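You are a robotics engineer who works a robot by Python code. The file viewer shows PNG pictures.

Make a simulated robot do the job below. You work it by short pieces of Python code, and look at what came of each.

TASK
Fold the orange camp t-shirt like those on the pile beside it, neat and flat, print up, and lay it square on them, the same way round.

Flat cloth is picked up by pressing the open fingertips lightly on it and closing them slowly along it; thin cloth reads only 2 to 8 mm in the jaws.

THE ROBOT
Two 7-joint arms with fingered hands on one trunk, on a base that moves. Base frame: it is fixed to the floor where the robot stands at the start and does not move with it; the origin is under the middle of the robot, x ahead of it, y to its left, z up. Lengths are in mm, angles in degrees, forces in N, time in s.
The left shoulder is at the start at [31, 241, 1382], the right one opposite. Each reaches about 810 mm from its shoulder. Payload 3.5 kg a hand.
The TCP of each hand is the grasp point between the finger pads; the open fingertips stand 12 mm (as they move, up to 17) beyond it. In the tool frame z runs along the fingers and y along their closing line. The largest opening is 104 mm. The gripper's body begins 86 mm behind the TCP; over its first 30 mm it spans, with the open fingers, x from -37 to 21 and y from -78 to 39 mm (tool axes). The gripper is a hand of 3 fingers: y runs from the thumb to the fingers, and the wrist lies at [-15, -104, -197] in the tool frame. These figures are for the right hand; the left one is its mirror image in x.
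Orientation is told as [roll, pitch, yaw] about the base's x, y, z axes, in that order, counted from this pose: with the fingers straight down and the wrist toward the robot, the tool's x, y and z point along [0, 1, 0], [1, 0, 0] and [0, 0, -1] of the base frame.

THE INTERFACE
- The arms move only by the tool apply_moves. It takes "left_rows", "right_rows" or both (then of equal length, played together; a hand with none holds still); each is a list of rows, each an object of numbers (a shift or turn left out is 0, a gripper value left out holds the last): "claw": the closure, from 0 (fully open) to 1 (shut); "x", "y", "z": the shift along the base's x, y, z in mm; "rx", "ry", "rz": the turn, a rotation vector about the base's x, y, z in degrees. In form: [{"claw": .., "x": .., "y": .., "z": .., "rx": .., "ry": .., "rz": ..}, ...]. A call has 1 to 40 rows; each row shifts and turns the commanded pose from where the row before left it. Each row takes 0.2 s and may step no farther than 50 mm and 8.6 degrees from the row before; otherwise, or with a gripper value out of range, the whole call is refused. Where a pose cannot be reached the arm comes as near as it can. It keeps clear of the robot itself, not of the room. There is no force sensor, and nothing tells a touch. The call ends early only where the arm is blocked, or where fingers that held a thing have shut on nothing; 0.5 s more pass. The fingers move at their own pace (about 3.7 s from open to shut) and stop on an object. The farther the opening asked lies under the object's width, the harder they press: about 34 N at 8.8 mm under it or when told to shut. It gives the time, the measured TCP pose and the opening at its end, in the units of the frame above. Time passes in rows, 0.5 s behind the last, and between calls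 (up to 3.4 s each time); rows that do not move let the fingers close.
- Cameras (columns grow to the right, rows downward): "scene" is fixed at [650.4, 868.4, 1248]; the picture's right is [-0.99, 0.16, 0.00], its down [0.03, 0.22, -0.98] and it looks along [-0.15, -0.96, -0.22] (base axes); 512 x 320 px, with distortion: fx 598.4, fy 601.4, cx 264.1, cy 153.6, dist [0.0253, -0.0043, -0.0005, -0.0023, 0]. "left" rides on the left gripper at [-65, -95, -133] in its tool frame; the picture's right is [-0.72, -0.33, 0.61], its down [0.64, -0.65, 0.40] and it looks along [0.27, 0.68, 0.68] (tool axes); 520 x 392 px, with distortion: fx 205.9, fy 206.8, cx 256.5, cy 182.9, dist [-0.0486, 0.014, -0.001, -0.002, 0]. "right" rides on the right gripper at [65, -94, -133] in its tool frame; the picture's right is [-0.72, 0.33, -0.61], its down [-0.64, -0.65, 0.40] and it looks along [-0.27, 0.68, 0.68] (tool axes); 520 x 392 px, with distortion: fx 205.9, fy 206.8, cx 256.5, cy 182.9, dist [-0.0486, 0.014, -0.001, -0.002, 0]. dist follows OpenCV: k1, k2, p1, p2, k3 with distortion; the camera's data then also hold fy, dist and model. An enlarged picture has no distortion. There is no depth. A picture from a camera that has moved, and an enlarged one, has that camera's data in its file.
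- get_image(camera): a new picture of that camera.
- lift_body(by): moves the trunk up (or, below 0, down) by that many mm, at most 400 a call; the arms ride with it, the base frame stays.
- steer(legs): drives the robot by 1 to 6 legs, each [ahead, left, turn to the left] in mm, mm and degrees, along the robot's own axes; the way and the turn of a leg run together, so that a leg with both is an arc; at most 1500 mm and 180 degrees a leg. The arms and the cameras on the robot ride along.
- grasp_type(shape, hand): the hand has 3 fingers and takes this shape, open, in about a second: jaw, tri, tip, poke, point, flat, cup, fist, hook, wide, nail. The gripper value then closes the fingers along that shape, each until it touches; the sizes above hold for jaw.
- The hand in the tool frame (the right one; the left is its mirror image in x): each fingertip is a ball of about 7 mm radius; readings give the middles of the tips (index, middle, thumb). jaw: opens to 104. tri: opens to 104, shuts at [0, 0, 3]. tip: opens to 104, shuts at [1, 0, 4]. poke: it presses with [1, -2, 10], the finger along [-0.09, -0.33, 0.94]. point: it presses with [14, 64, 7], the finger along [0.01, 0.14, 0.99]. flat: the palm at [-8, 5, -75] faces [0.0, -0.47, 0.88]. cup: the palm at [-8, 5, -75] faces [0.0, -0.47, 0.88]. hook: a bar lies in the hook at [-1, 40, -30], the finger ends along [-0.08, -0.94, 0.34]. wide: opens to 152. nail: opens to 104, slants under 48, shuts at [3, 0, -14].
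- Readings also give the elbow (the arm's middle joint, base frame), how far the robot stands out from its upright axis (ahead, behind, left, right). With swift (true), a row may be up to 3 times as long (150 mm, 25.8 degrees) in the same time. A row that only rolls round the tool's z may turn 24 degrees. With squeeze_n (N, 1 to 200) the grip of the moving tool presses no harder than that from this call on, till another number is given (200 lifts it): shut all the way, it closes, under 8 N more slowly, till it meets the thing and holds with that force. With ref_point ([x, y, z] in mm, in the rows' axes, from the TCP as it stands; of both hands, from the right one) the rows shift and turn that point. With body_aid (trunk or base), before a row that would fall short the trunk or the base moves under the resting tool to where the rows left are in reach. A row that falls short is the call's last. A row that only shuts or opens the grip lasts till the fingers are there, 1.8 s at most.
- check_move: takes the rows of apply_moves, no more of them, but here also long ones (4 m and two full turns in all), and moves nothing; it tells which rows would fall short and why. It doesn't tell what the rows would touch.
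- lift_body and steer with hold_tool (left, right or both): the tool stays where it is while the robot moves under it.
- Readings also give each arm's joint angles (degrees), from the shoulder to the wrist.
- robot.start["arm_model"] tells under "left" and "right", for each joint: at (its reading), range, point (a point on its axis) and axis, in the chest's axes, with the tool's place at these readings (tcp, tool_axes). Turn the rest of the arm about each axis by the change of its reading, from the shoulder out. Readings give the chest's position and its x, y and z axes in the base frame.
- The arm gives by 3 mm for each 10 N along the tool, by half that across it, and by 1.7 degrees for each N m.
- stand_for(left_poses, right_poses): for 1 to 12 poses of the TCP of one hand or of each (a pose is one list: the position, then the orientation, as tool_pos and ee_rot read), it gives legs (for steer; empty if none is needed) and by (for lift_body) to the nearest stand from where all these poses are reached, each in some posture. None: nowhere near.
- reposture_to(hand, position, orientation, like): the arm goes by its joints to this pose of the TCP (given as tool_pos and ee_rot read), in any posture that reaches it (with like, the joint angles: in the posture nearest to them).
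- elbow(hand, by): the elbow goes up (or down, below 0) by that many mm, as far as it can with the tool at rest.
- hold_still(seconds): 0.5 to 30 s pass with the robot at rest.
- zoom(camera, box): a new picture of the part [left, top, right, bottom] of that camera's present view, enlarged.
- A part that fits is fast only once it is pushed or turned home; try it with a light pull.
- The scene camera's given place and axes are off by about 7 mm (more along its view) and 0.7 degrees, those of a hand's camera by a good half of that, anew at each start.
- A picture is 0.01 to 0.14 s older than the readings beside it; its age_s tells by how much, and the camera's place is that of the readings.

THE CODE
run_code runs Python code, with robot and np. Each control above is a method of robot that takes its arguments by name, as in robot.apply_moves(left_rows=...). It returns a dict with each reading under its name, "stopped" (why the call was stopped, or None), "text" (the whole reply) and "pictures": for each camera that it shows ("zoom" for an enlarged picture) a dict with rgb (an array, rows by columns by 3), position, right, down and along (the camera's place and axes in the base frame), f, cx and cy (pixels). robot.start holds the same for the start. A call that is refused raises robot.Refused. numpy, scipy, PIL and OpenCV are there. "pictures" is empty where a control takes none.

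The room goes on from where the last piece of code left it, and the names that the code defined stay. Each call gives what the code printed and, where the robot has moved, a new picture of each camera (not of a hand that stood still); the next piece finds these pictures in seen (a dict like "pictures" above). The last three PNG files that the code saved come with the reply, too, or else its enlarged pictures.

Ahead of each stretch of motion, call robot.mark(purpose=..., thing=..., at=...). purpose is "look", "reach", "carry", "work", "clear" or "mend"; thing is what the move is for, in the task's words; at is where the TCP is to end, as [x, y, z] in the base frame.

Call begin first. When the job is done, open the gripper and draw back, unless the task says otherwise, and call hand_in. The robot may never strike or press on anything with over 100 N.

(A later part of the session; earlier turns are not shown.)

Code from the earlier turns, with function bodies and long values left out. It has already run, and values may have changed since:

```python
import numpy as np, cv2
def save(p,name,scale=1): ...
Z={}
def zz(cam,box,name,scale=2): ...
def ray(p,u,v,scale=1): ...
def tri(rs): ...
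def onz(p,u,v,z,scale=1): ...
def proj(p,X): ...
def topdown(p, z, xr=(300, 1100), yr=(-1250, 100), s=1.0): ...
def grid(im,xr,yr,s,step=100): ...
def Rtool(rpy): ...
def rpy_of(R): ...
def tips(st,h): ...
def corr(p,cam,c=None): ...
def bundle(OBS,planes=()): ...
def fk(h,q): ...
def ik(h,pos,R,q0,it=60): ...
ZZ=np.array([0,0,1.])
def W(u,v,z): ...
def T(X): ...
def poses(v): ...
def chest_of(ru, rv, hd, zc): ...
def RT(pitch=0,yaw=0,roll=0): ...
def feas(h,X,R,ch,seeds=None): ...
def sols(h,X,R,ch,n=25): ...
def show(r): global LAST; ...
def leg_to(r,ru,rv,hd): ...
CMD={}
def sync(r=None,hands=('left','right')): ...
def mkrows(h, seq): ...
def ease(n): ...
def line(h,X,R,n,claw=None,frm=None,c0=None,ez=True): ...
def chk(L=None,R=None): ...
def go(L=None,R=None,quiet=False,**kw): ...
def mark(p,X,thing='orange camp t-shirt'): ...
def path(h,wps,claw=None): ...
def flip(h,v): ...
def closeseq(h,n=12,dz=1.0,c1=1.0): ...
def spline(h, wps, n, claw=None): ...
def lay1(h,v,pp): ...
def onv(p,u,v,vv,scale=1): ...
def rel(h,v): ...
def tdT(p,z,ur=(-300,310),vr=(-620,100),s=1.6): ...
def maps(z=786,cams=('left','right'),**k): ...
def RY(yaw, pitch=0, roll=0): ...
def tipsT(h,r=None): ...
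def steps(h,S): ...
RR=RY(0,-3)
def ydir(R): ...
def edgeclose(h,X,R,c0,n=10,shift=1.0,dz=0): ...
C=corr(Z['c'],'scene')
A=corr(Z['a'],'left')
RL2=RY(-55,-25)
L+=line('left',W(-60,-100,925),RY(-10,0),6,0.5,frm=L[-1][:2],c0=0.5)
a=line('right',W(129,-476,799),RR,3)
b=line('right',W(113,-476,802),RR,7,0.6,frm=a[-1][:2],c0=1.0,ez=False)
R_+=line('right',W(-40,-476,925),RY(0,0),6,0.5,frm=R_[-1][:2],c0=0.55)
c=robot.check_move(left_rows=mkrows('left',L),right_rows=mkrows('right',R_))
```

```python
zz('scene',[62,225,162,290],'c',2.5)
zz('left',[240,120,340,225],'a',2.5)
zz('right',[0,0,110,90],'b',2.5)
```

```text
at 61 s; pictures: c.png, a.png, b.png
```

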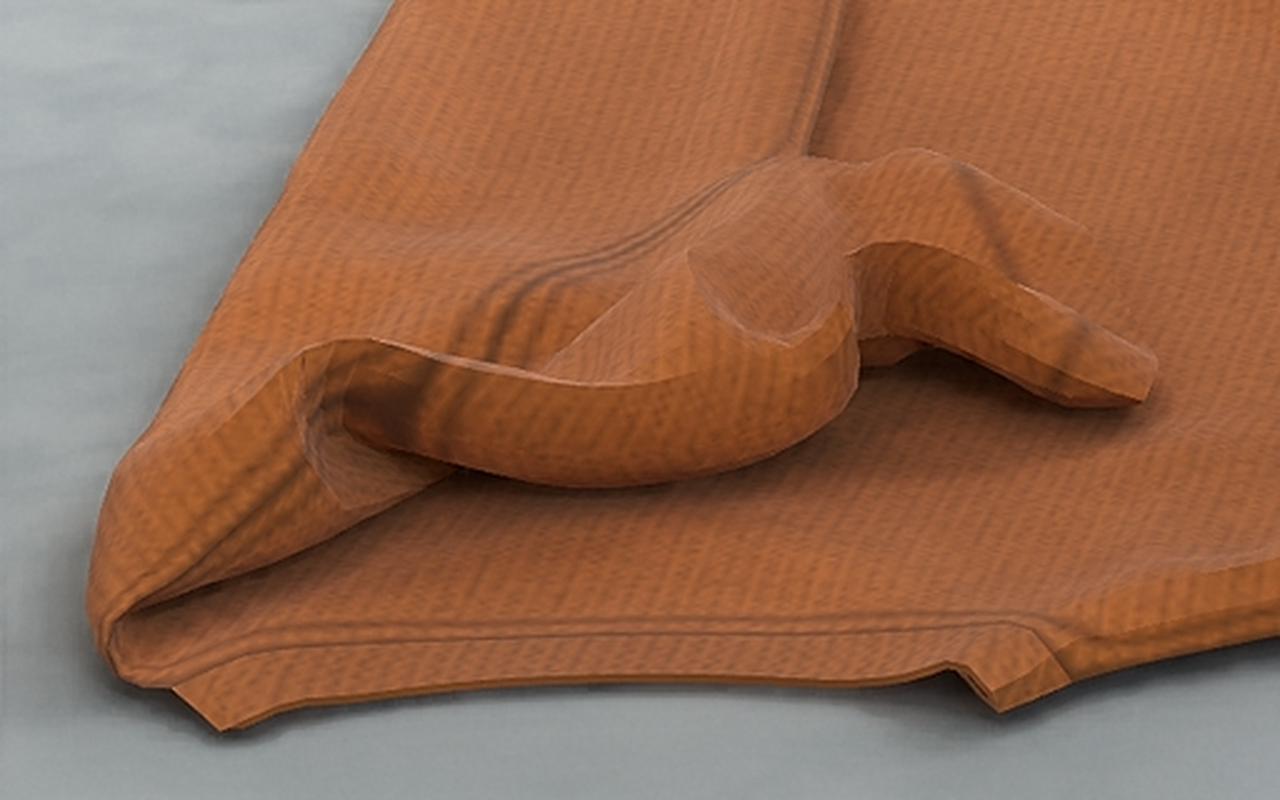

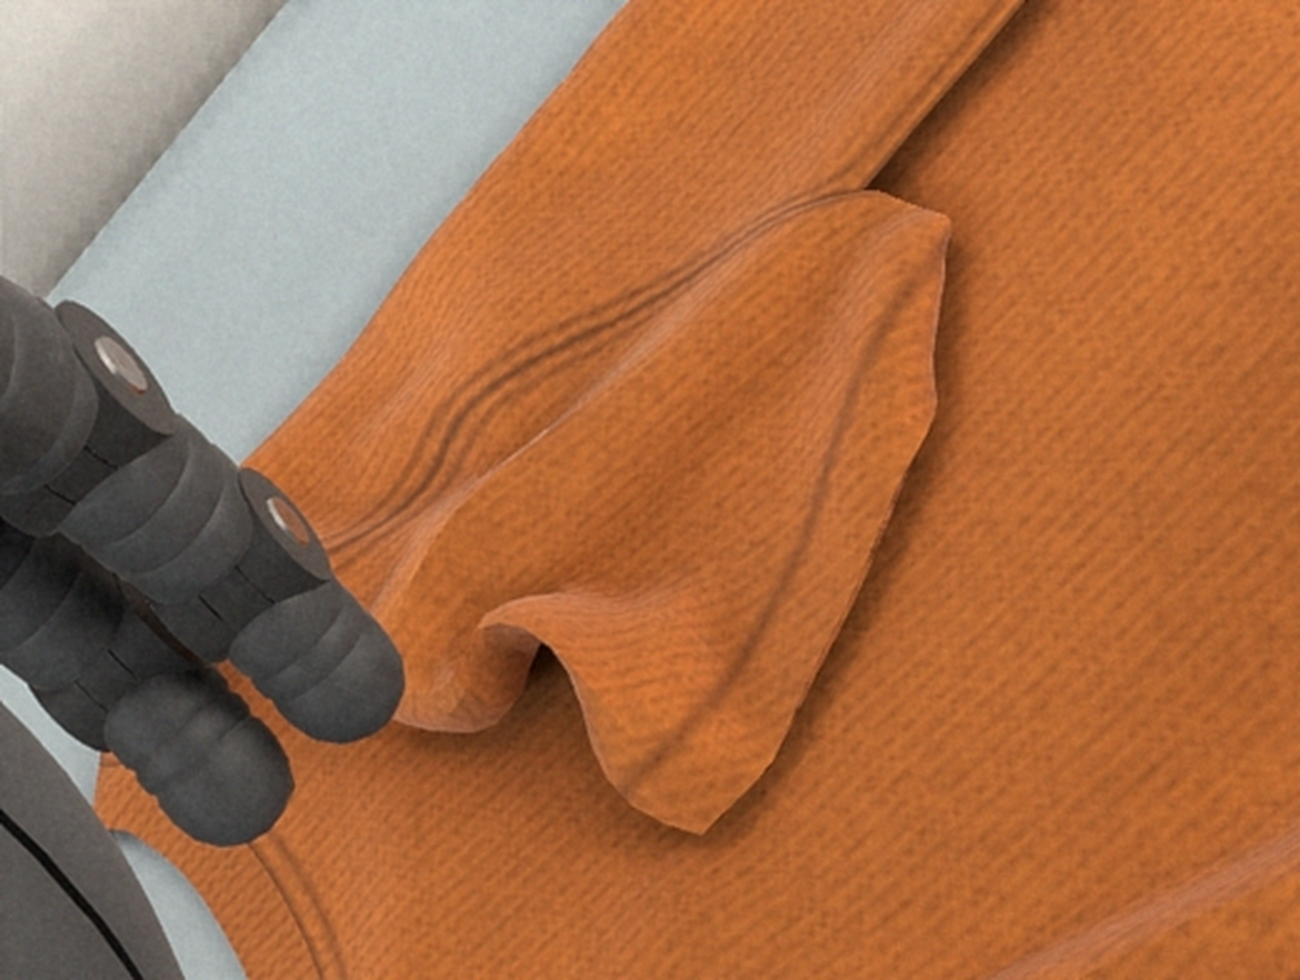

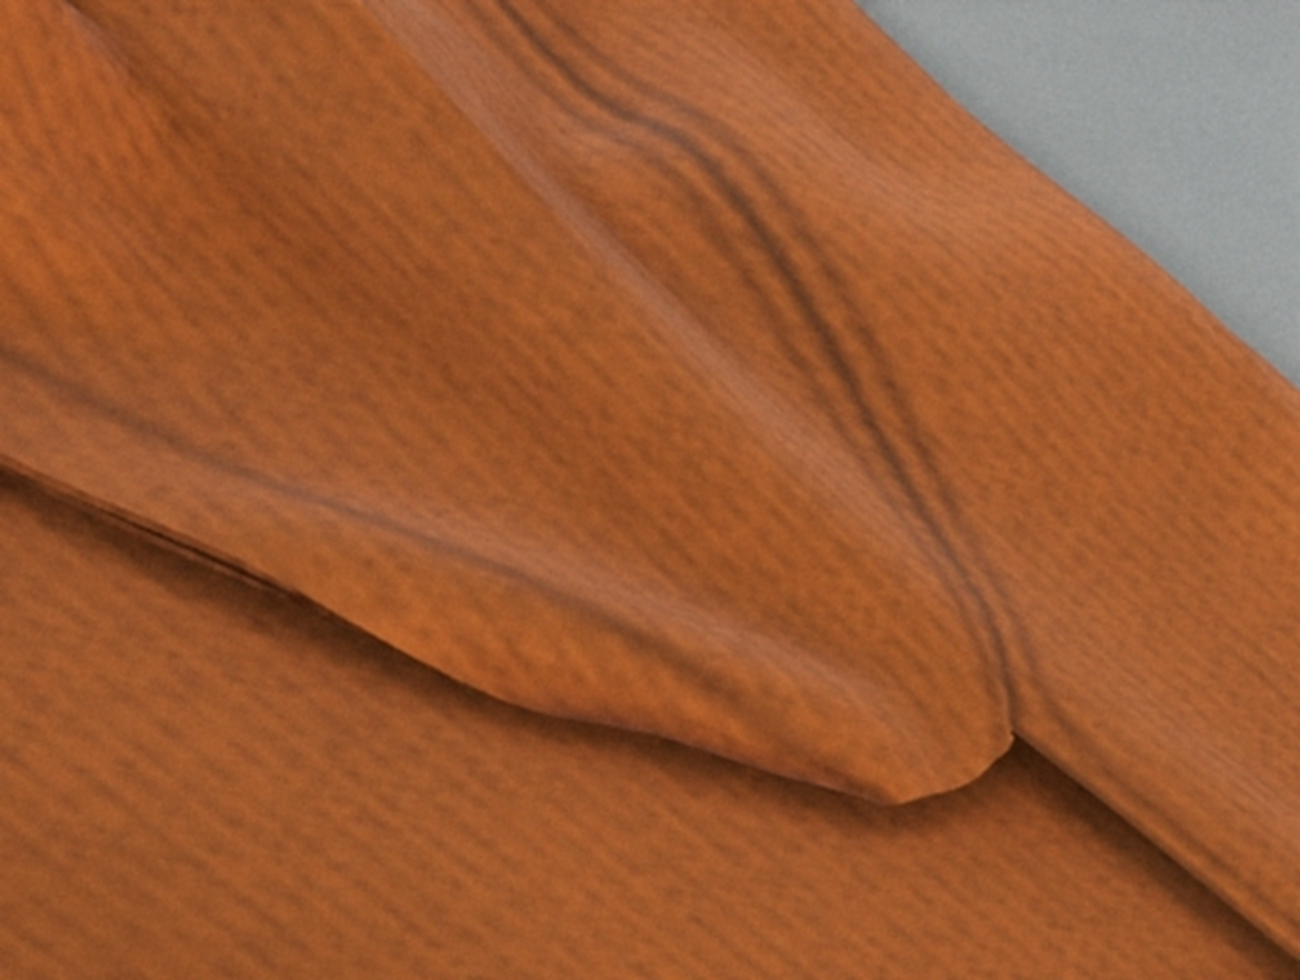

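```python
zz('scene',[98,185,153,220],'c2',2.5)
zz('right',[205,145,270,200],'b2',2.5)
```

```text
at 61 s; pictures: c2.png, b2.png
```

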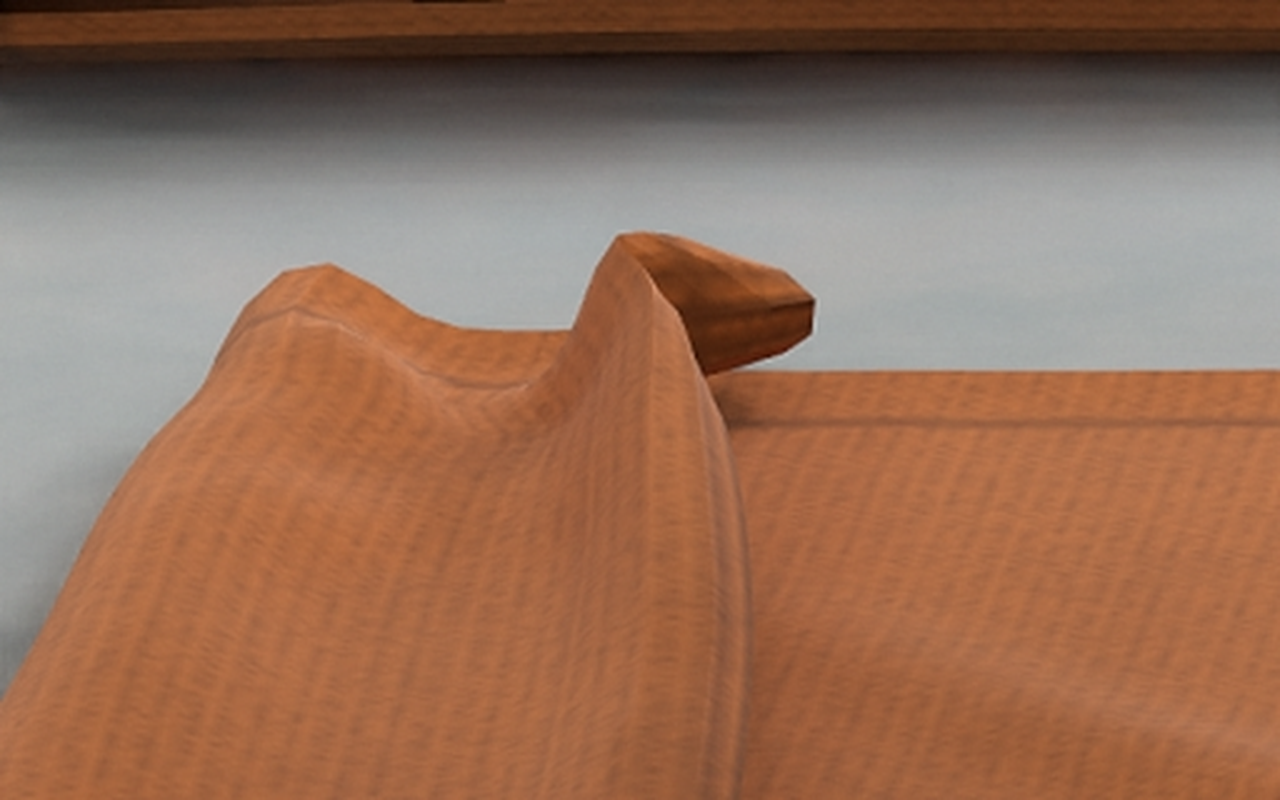

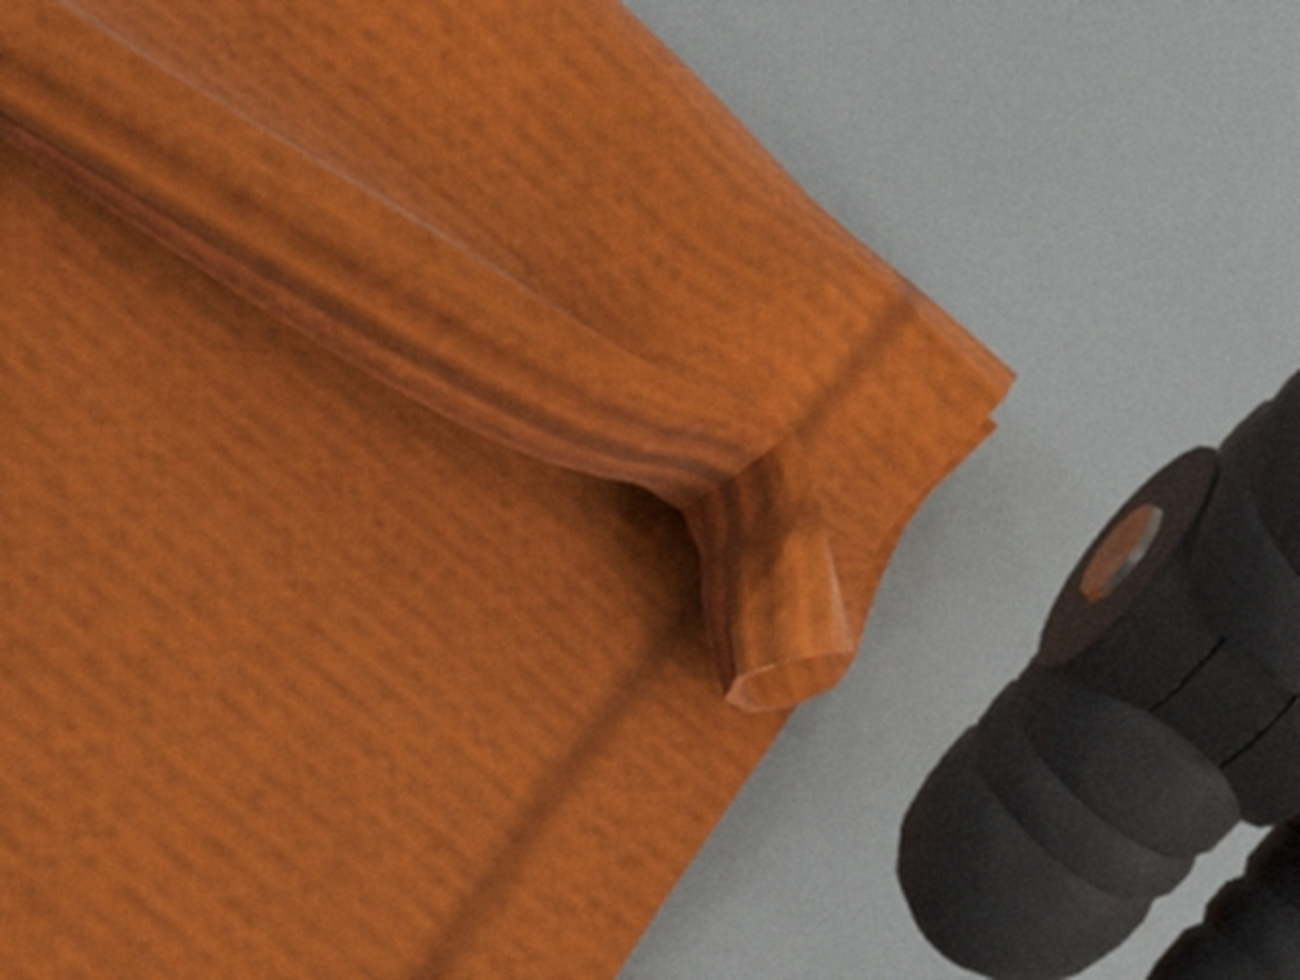

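```python
def half(c): return 59-51.7*c
def stroke(h,pin,R,z,c0=0.9,c1=0.0,n=14):
    y=ydir(R);X0=W(pin[0],pin[1],z)-y*half(c0);X1=W(pin[0],pin[1],z)-y*half(c1)
    return X0,line(h,X1,R,n,c1,frm=(X0,R),c0=c0,ez=False)
RL=RY(10,0.5);RR=RY(0,1.5)
XL,sL=stroke('left',(160,-93),RL,795,0.9,0.0,18)
XR,sR=stroke('right',(152,-476),RR,794.5,0.9,0.45,9)
sR+=[sR[-1]]*9
aL=spline('left',[(XL+ZZ*50,RL),(XL,RL)],12,0.9)
aR=spline('right',[(XR+ZZ*50,RR),(XR,RR)],12,0.9)
L=aL+sL;R_=aR+sR
print(steps('left',L),steps('right',R_))
c=robot.check_move(left_rows=mkrows('left',L),right_rows=mkrows('right',R_));print(c['text'])
if 'every row is in reach' in c['text']:
    mark('mend',sL[-1][0])
    r=go(L,R_)
    print(tipsT('left'),tipsT('right'))
    zz('scene',[50,185,200,290],'c',2.5);zz('left',[200,100,400,330],'a',2);zz('right',[150,140,320,300],'b',2)
```

```text
(np.float64(33.00580951578667), np.float64(3.1183894993101355)) (np.float64(29.50839350124324), np.float64(0.23897330402666))
every row is in reach
left fingertips at the last pose, as now bent (base frame): [[820.0, -285.0, 790.0], [818.0, -268.0, 790.0], [753.0, -286.0, 791.0]]
right fingertips at the last pose, as now bent (base frame): [[811.0, -651.0, 789.0], [810.0, -668.0, 789.0], [745.0, -652.0, 791.0]]
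t 67.6 stopped None base [155.2, -407.8, -3.6] chest [214.2, -411.6, 1162.9]
left T [ 101.5 -103.9  794.4] rot [-0.1, 0.4, 6.0] gap 93.8 tips [[-5.9, 58.2, 3.2], [11.2, 58.2, 3.9], [-1.1, -58.8, -0.2]] q [77.4, 30.1, -88.1, 82.1, 36.1, -64.9, 75.2] elb [514.0, -64.0, 1057.0]
right T [ 117.9 -475.6  795.7] rot [0.0, 1.0, -3.6] gap 56.7 tips [[6.2, 34.9, 4.5], [-11.1, 34.8, 3.7], [0.2, -37.0, 3.2]] q [82.3, 34.6, -94.3, 77.6, 46.6, -51.0, 60.6] elb [460.0, -817.0, 1080.0]
left err [-0.4 -0.6 -0.6]
right err [1.7 0.4 1.2]
[[ 159.9  -99.9  790.8]
 [ 157.   -83.   790.1]
 [  43.7 -114.9  795. ]] [[ 152.7 -469.3  790.6]
 [ 152.7 -486.6  791.4]
 [  80.9 -475.4  793.1]]
at 69 s; pictures: scene, right, left, c.png, a.png, b.png
```

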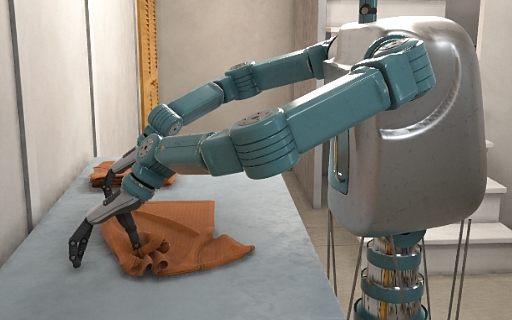

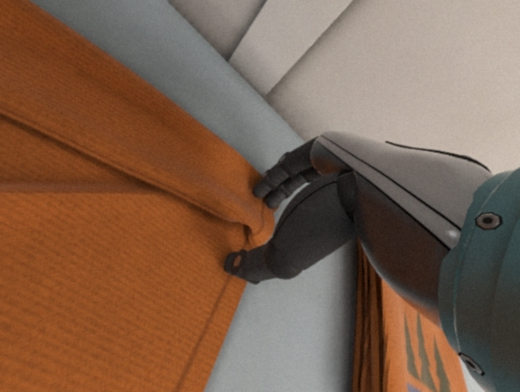

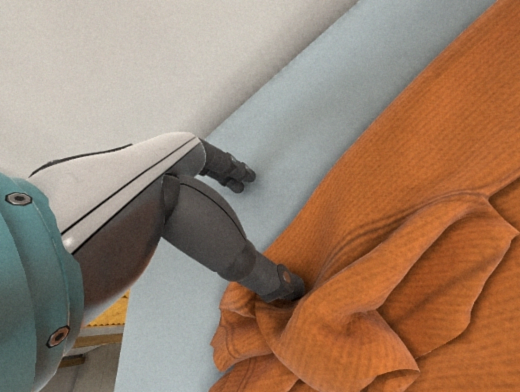

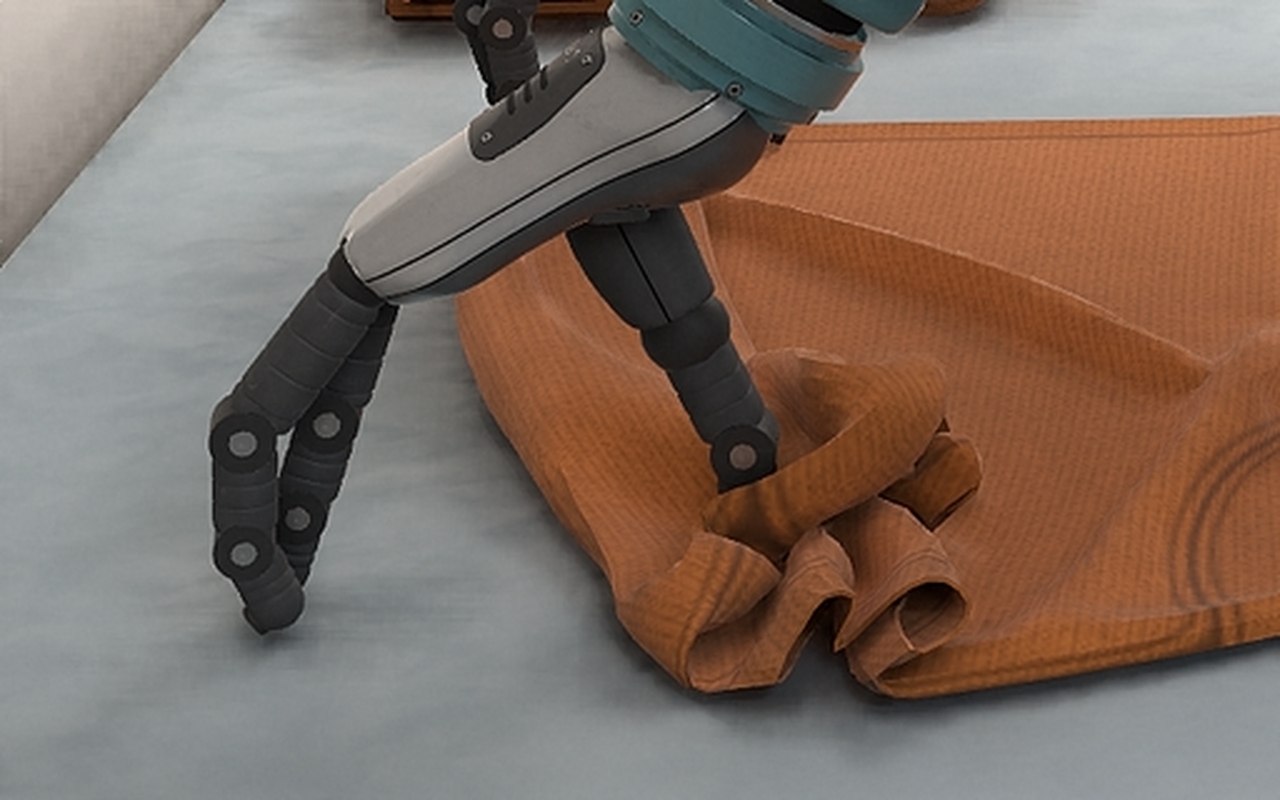

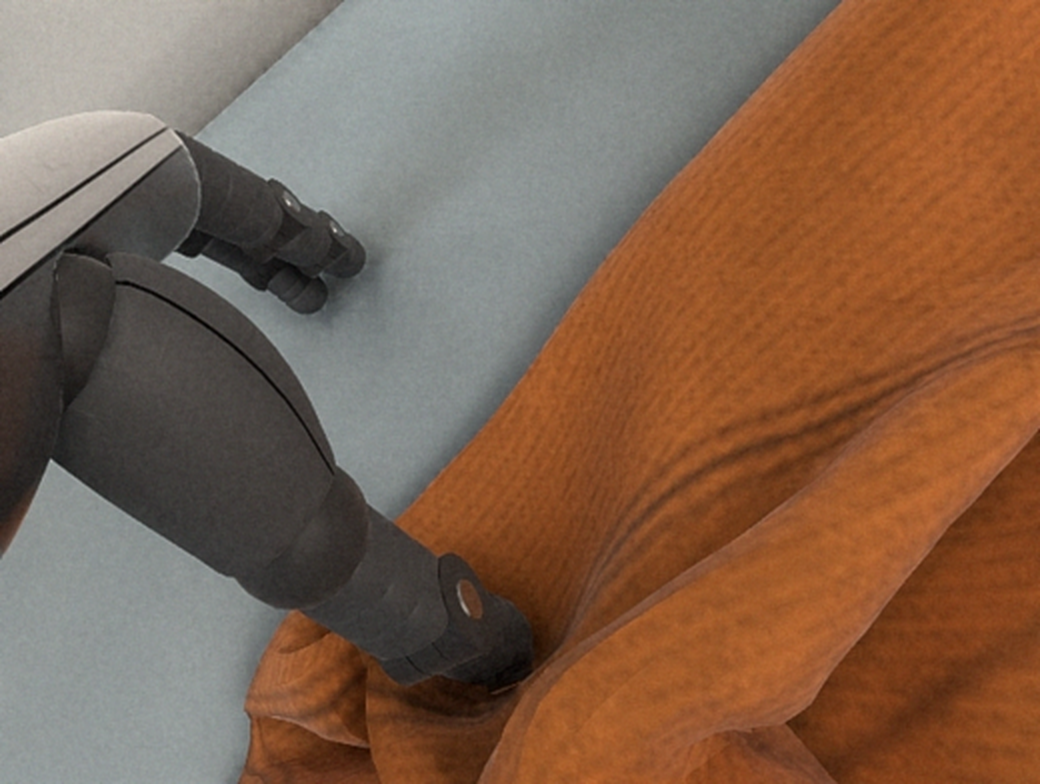

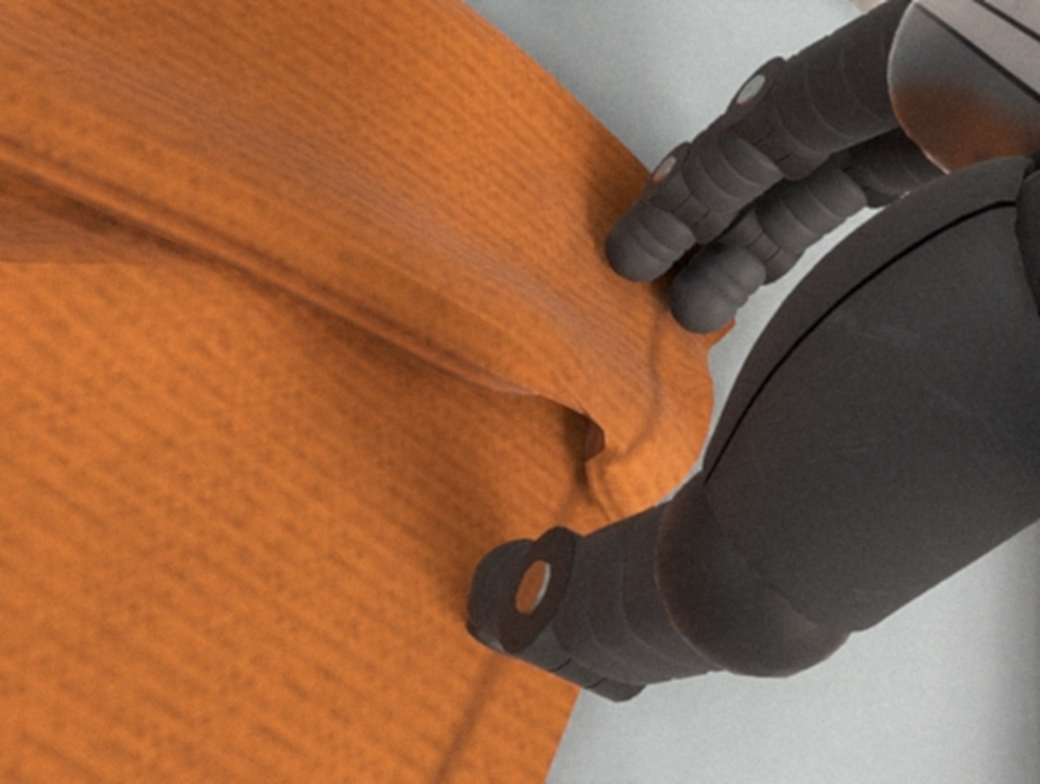

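```python
mark('mend',W(175,-91,793))
X=CMD['left'][0]
RLb=RY(10,-4.5)
r=go(line('left',X-ZZ*1.5,RLb,3))
print(tipsT('left'))
X=CMD['left'][0]
r=go(line('left',X+ydir(RLb)*75,RLb,8))
print(tipsT('left'))
zz('scene',[30,185,260,295],'c',2.5)
```

```text
t 69.7 stopped None base [155.3, -407.8, -3.6] chest [213.9, -411.7, 1162.5]
left T [ 101.8 -104.9  796.2] rot [-0.2, -4.1, 6.5] gap 94.1 tips [[-5.9, 58.2, 3.2], [11.2, 58.2, 3.9], [-0.3, -55.9, 2.0]] q [77.3, 31.0, -90.2, 85.5, 29.9, -65.1, 81.2] elb [512.0, -60.0, 1056.0]
right T [ 117.5 -475.8  796. ] rot [0.0, 1.0, -3.7] gap 57.4 tips [[5.6, 36.8, 3.9], [-11.1, 36.2, 5.0], [0.2, -37.0, 3.2]] q [82.4, 34.6, -94.3, 77.7, 46.6, -51.1, 60.7] elb [460.0, -817.0, 1079.0]
left err [-0.1 -1.6  2.7]
[[ 160.2 -100.3  797.2]
 [ 157.2  -83.5  796.4]
 [  47.1 -115.   790.2]]
t 71.8 stopped None base [155.3, -407.8, -3.6] chest [213.7, -411.7, 1162.5]
left T [174.  -91.3 795.2] rot [-0.2, -3.9, 6.5] gap 95.2 tips [[-5.9, 58.2, 3.2], [11.2, 58.2, 3.9], [-0.7, -58.5, 0.5]] q [78.8, 21.7, -87.4, 60.1, 37.4, -53.8, 67.2] elb [528.0, -107.0, 1058.0]
right T [ 117.2 -475.5  796. ] rot [0.1, 1.0, -3.7] gap 57.7 tips [[5.7, 34.9, 3.7], [-11.1, 36.2, 5.0], [0.2, -37.0, 3.2]] q [82.4, 34.6, -94.3, 77.7, 46.6, -51.1, 60.7] elb [460.0, -817.0, 1079.0]
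left err [-1.8 -1.   1.7]
[[ 232.4  -86.8  796. ]
 [ 229.4  -69.9  795.2]
 [ 116.7 -102.3  790.7]]
at 72 s; pictures: scene, left, c.png
```

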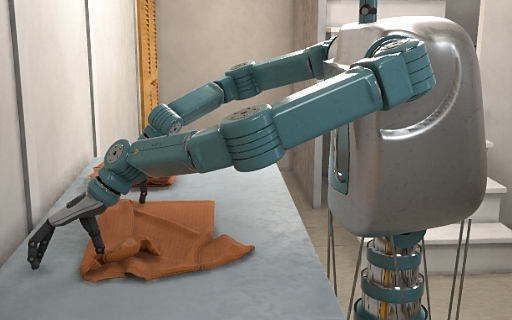

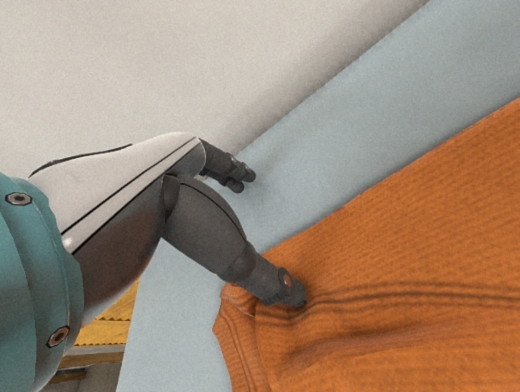

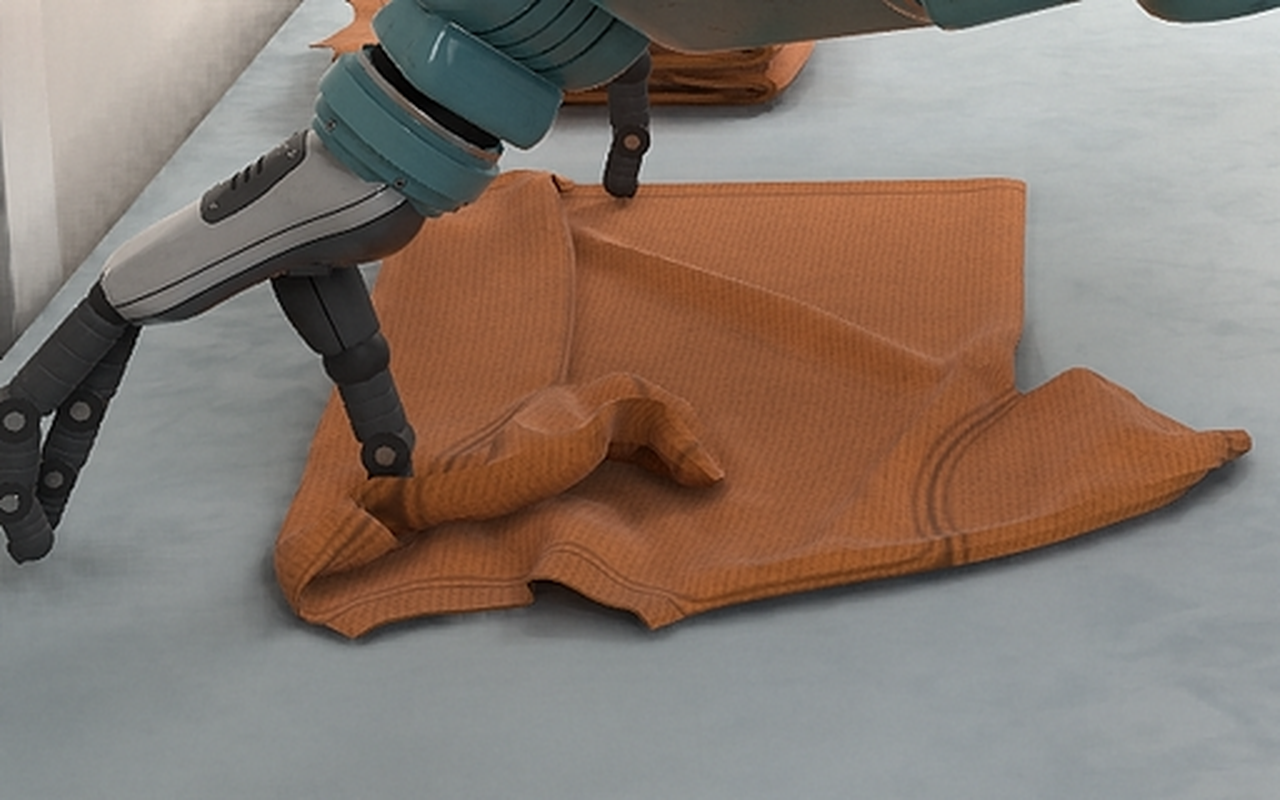

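```python
X=CMD['left'][0]
mark('mend',X+ydir(RLb)*35)
r=go(line('left',X+ydir(RLb)*35,RLb,5))
print(tipsT('left'))
zz('scene',[30,185,260,295],'c',2.5)
```

```text
t 73.2 stopped None base [155.3, -407.8, -3.6] chest [213.8, -411.8, 1162.4]
left T [208.5 -85.4 795.3] rot [-0.2, -3.9, 6.5] gap 93.4 tips [[-5.9, 58.2, 3.2], [11.2, 58.2, 3.9], [-0.7, -56.0, 1.8]] q [79.7, 13.8, -85.3, 41.7, 43.0, -47.0, 56.3] elb [536.0, -148.0, 1060.0]
right T [ 117.4 -475.6  796.2] rot [0.0, 1.0, -3.7] gap 57.4 tips [[5.8, 35.9, 3.7], [-10.5, 35.0, 4.0], [0.2, -37.0, 3.2]] q [82.4, 34.6, -94.3, 77.7, 46.6, -51.1, 60.7] elb [460.0, -817.0, 1079.0]
left err [-1.7 -1.3  1.8]
[[267.  -80.9 796.1]
 [264.  -64.1 795.3]
 [153.8 -96.  789.7]]
at 73 s; pictures: scene, left, c.png
```

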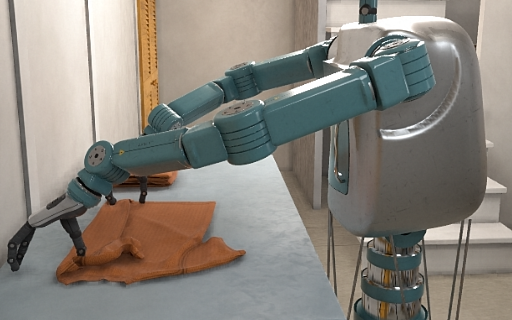

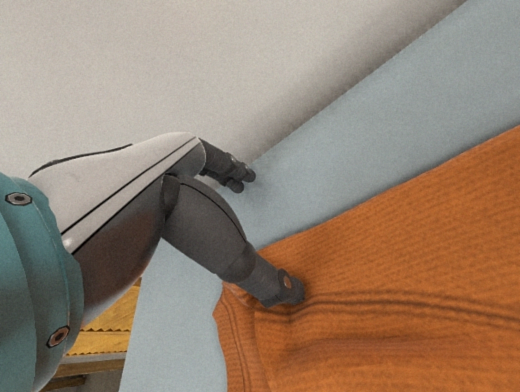

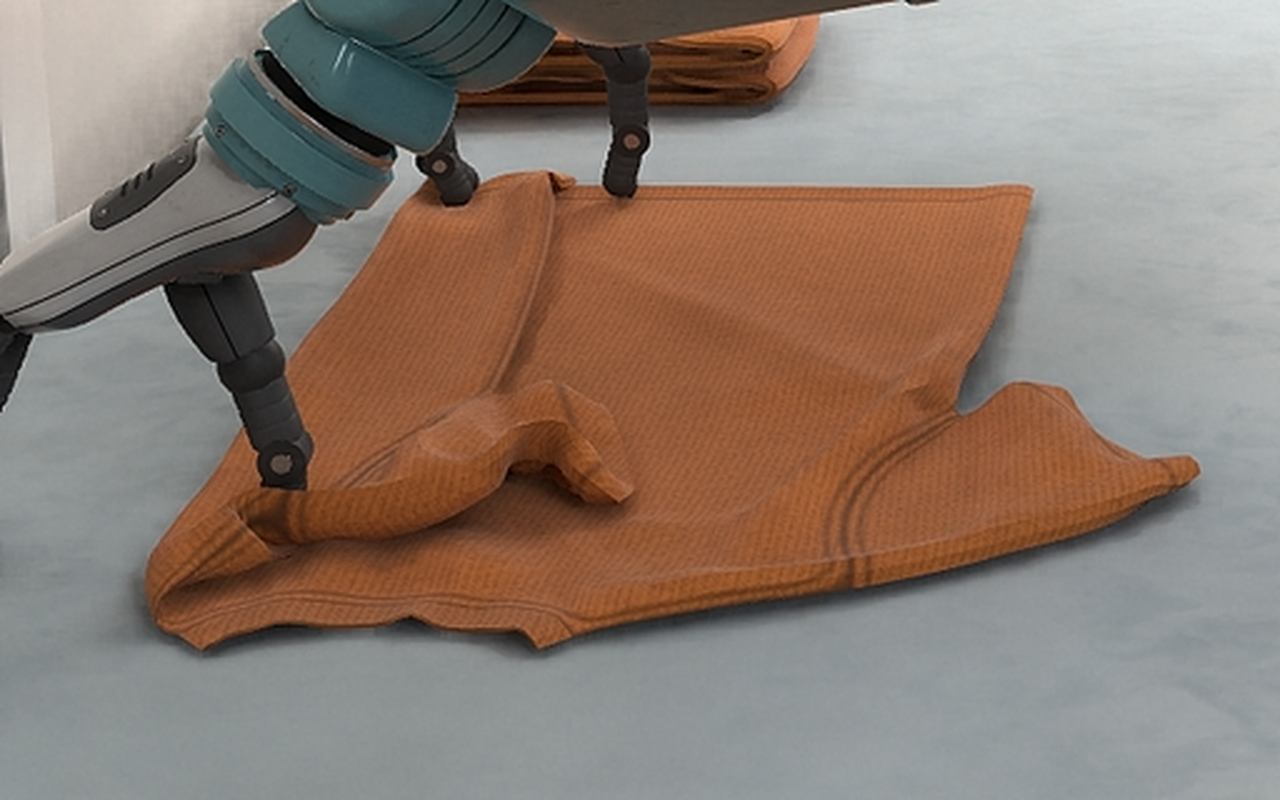

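```python
mark('mend',W(20,-478,850))
R_=spline('right',[(W(112,-476,830),RY(0,0)),(W(20,-478,870),RY(0,-10))],7,0.0)
r=go(None,R_)
r=show(robot.grasp_type(shape='flat',hand='right'))
print(r['text'])
print(tipsT('right'))
zz('scene',[100,110,300,230],'c',2.5);zz('right',[130,60,520,392],'b',2)
```

```text
t 75.2 stopped None base [155.3, -407.8, -3.6] chest [214.6, -411.8, 1161.6]
left T [209.3 -85.2 795.6] rot [-0.2, -4.0, 6.4] gap 94.1 tips [[-5.9, 58.2, 3.2], [11.2, 58.2, 3.9], [-0.7, -56.0, 1.8]] q [79.8, 14.1, -85.3, 42.2, 42.9, -47.2, 56.5] elb [536.0, -147.0, 1059.0]
right T [  20.4 -477.8  869.5] rot [0.1, -10.0, -3.7] gap 102.9 tips [[6.4, 57.3, 2.5], [-10.1, 59.6, 4.4], [0.0, -59.2, 1.9]] q [82.9, 53.1, -93.0, 119.0, 26.2, -67.2, 81.2] elb [398.0, -889.0, 1098.0]
right err [ 0.4  0.2 -0.5]
t 76.1 stopped None base [155.3, -407.8, -3.6] chest [214.5, -411.8, 1161.6]
left T [209.2 -85.2 795.6] rot [-0.2, -4.0, 6.4] gap 94.1 tips [[-5.9, 58.2, 3.2], [11.2, 58.2, 3.9], [-0.7, -56.0, 1.8]] q [79.8, 14.1, -85.3, 42.1, 42.9, -47.2, 56.5] elb [536.0, -147.0, 1059.0]
right T [  20.2 -478.   869.7] rot [0.0, -9.9, -3.7] gap 0.0 tips [[10.8, 92.6, -19.5], [-11.4, 100.0, -14.0], [46.6, 51.9, -44.2]] q [83.0, 53.1, -93.0, 119.0, 26.4, -67.2, 81.1] elb [398.0, -889.0, 1099.0]
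t: 76.1
left_tool_pos: [895.3, -270.5, 795.6]
left_ee_rot: [-0.2, -4.0, 6.4]
left_finger_gap: 94.1
left_shape: jaw
left_fingertips: [[-5.9, 58.2, 3.2], [11.2, 58.2, 3.9], [-0.7, -56.0, 1.8]]
left_joint angles: [79.8, 14.1, -85.3, 42.1, 42.9, -47.2, 56.5]
left_elbow: [536.0, -147.0, 1059.0]
right_tool_pos: [681.3, -650.3, 869.7]
right_ee_rot: [0.0, -9.9, -3.7]
right_finger_gap: 0.0
right_shape: flat
right_fingertips: [[10.8, 92.6, -19.5], [-11.4, 100.0, -14.0], [46.6, 51.9, -44.2]]
right_joint angles: [83.0, 53.1, -93.0, 119.0, 26.4, -67.2, 81.1]
right_elbow: [398.0, -889.0, 1099.0]
trunk travel left (down, up): [-256.0, 498.0]
robot x, y, heading: [155.3, -407.8, -3.6]
stands out: [800.0, 240.0, 350.0, 530.0]
chest position: [214.5, -411.8, 1161.6]
chest axes: [[0.984, -0.0661, -0.1652], [0.067, 0.9978, 0.0001], [0.1648, -0.0112, 0.9863]]
[[ 108.1 -467.2  904.8]
 [ 116.3 -489.4  900.7]
 [  63.7 -431.4  922.2]]
at 77 s; pictures: scene, right, c.png, b.png
```

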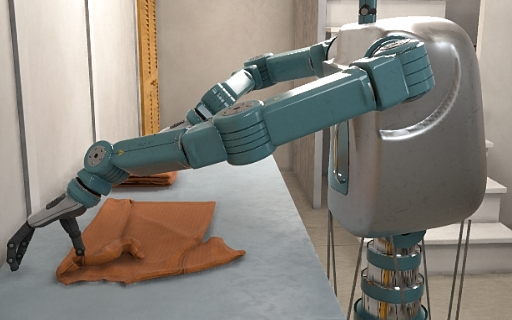

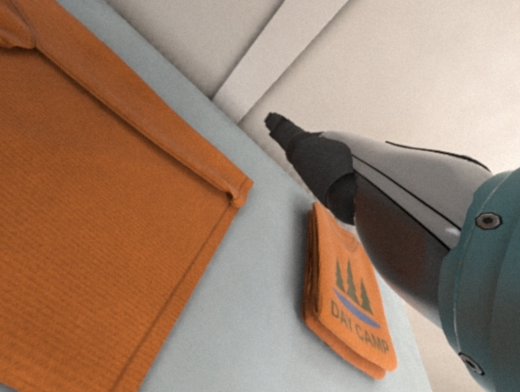

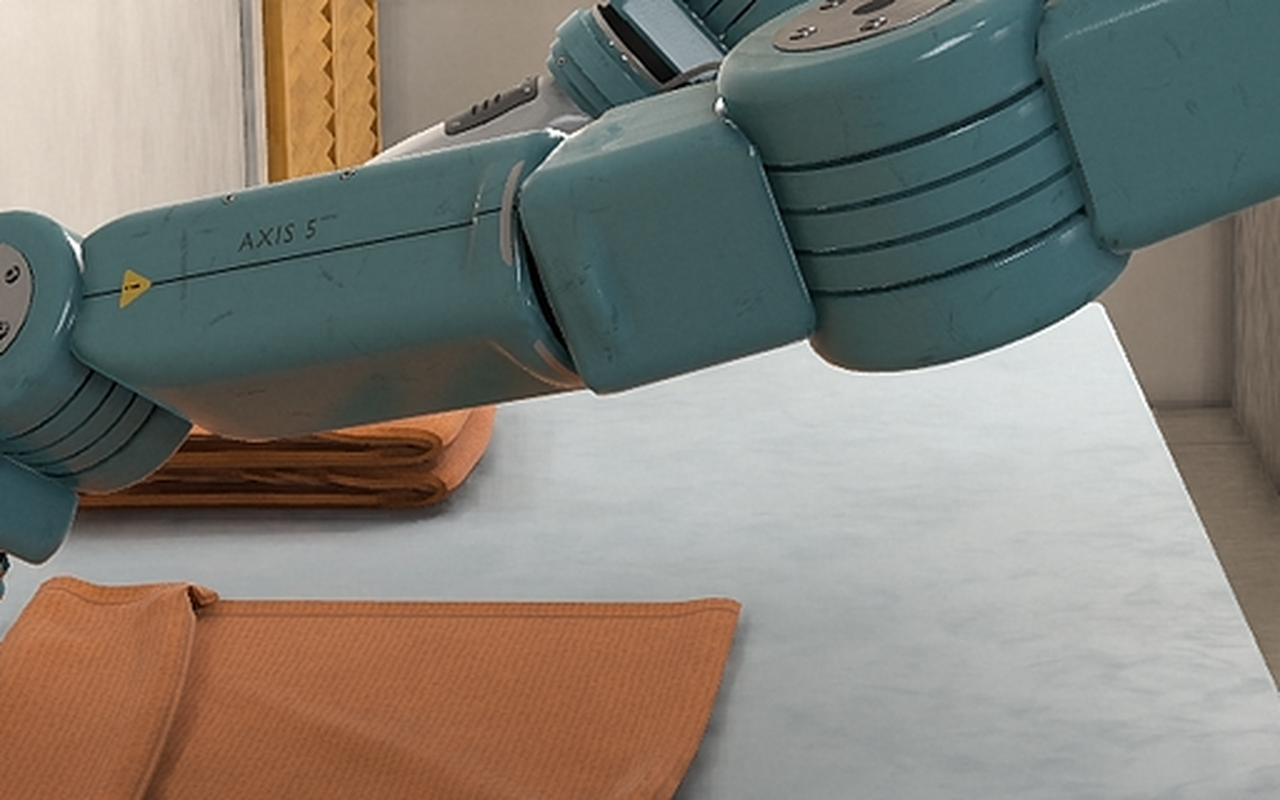

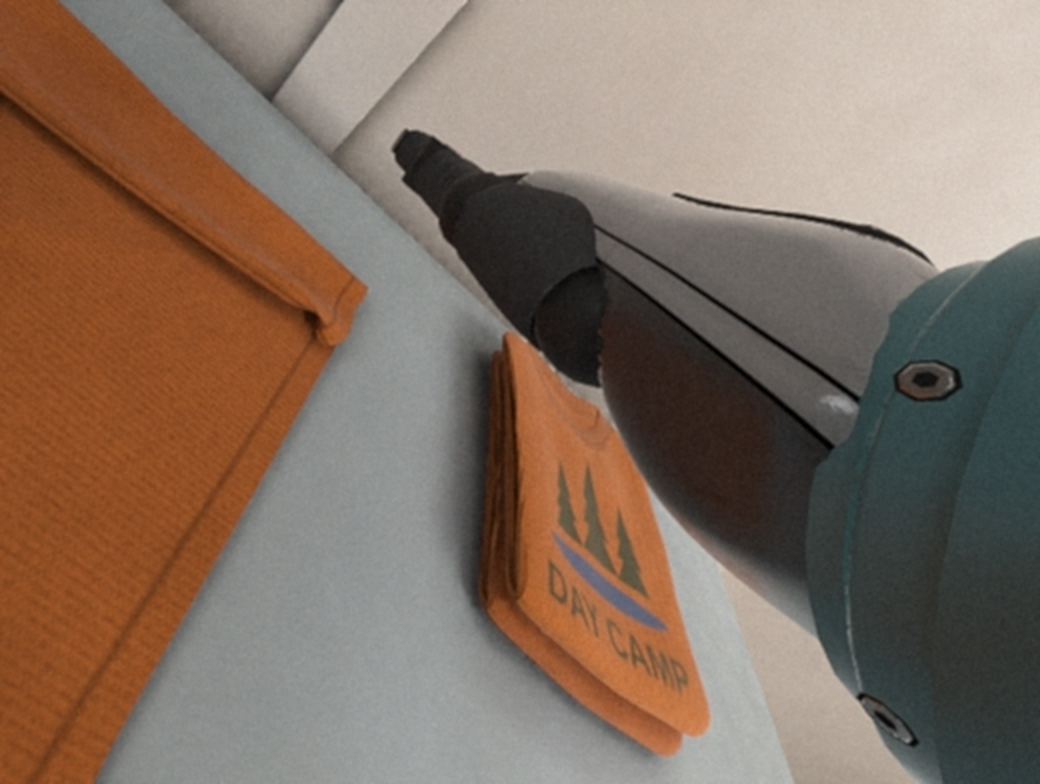

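```python
FT={'right':np.array([-0.3,96.3,-16.8]),'left':np.array([0.3,96.3,-16.8])}
def flatpose(h,u,v,z,yaw,pitch=-20,roll=4):
    R=RY(yaw,pitch,-roll if h=='right' else roll)
    return W(u,v,z)-R@FT[h],R
X,R=flatpose('right',140,-476,791,0)
for n,pt in dict(idx=[10.8,92.6,-19.5],mid=[-11.4,100,-14],th=[46.6,51.9,-44.2],cam=[65,-94,-133],wrist=[-15,-104,-197],palm=[-8,5,-75]).items(): print(n,T(X+R@np.array(pt)))
Xh,Rh=flatpose('right',20,-150,850,25)
Xm,Rm=flatpose('right',125,-470,835,0)
a=spline('right',[(X+ZZ*35,R),(X,R)],8)
b=line('right',Xm,Rm,3,frm=(X,R));b+=line('right',Xh,Rh,10,frm=(Xm,Rm))
print(steps('right',a+b))
c=robot.check_move(right_rows=mkrows('right',a+b));print(c['text'])
```

```text
idx [ 135.9 -464.7  791.5]
mid [ 144.2 -487.3  790.4]
th [  90.  -427.3  798.4]
cam [ -76.9 -402.8  830.6]
wrist [-110.1 -478.1  892.4]
palm [  34.2 -479.6  814.8]
(np.float64(37.27840278142824), np.float64(3.0999999999999974))
every row is in reach
right fingertips at the last pose, as now bent (base frame): [[695.0, -313.0, 852.0], [714.0, -330.0, 855.0], [644.0, -299.0, 862.0]]
at 79 s; pictures: scene
```

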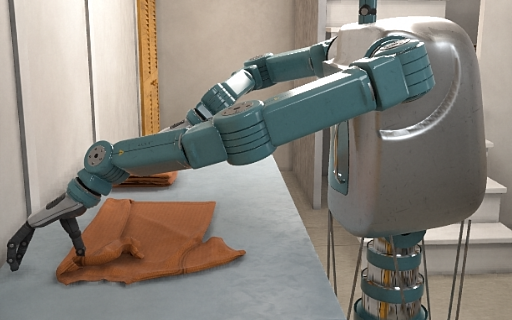

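```python
mark('mend',X)
r=go(None,a)
print(tipsT('right'))
zz('scene',[90,160,250,230],'c1',2.5)
mark('mend',Xh)
r=go(None,b)
zz('scene',[30,150,290,295],'c',2.5);zz('right',[100,40,400,300],'b',2)
```

```text
t 80.9 stopped None base [155.2, -407.8, -3.6] chest [214.0, -411.8, 1162.8]
left T [209.1 -85.7 795.5] rot [-0.2, -4.0, 6.4] gap 92.8 tips [[-5.9, 58.2, 3.2], [11.2, 58.2, 3.9], [0.0, -56.0, 1.8]] q [79.6, 13.8, -85.3, 41.6, 42.9, -46.9, 56.4] elb [535.0, -148.0, 1060.0]
right T [  55.  -476.4  742.1] rot [-4.0, -19.9, -3.7] gap 0.0 tips [[11.5, 94.0, -20.5], [-11.1, 106.4, -18.7], [41.6, 56.9, -47.0]] q [66.5, 41.4, -98.1, 97.2, -5.8, -59.2, 96.9] elb [409.0, -844.0, 1023.0]
right err [-0.3  0.4 -0.2]
[[ 136.7 -463.5  792.6]
 [ 148.4 -486.2  796.6]
 [  93.5 -431.7  802.8]]
t 84.0 stopped None base [155.3, -407.8, -3.6] chest [214.2, -411.9, 1162.4]
left T [209.4 -85.5 795.7] rot [-0.2, -4.0, 6.5] gap 93.4 tips [[-5.9, 58.2, 3.2], [11.2, 58.2, 3.9], [-1.3, -56.1, 0.7]] q [79.7, 13.9, -85.3, 41.7, 42.9, -47.0, 56.4] elb [536.0, -148.0, 1060.0]
right T [ -56.5 -187.1  801.4] rot [-4.2, -19.9, 21.2] gap 0.0 tips [[12.5, 94.0, -20.8], [-11.1, 106.4, -18.7], [41.6, 56.9, -47.0]] q [69.1, 9.2, -101.3, 103.8, -0.9, -76.8, 85.1] elb [474.0, -691.0, 1001.0]
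right err [-0.1 -0.5  0.1]
at 85 s; pictures: scene, right, c1.png, c.png, b.png
```

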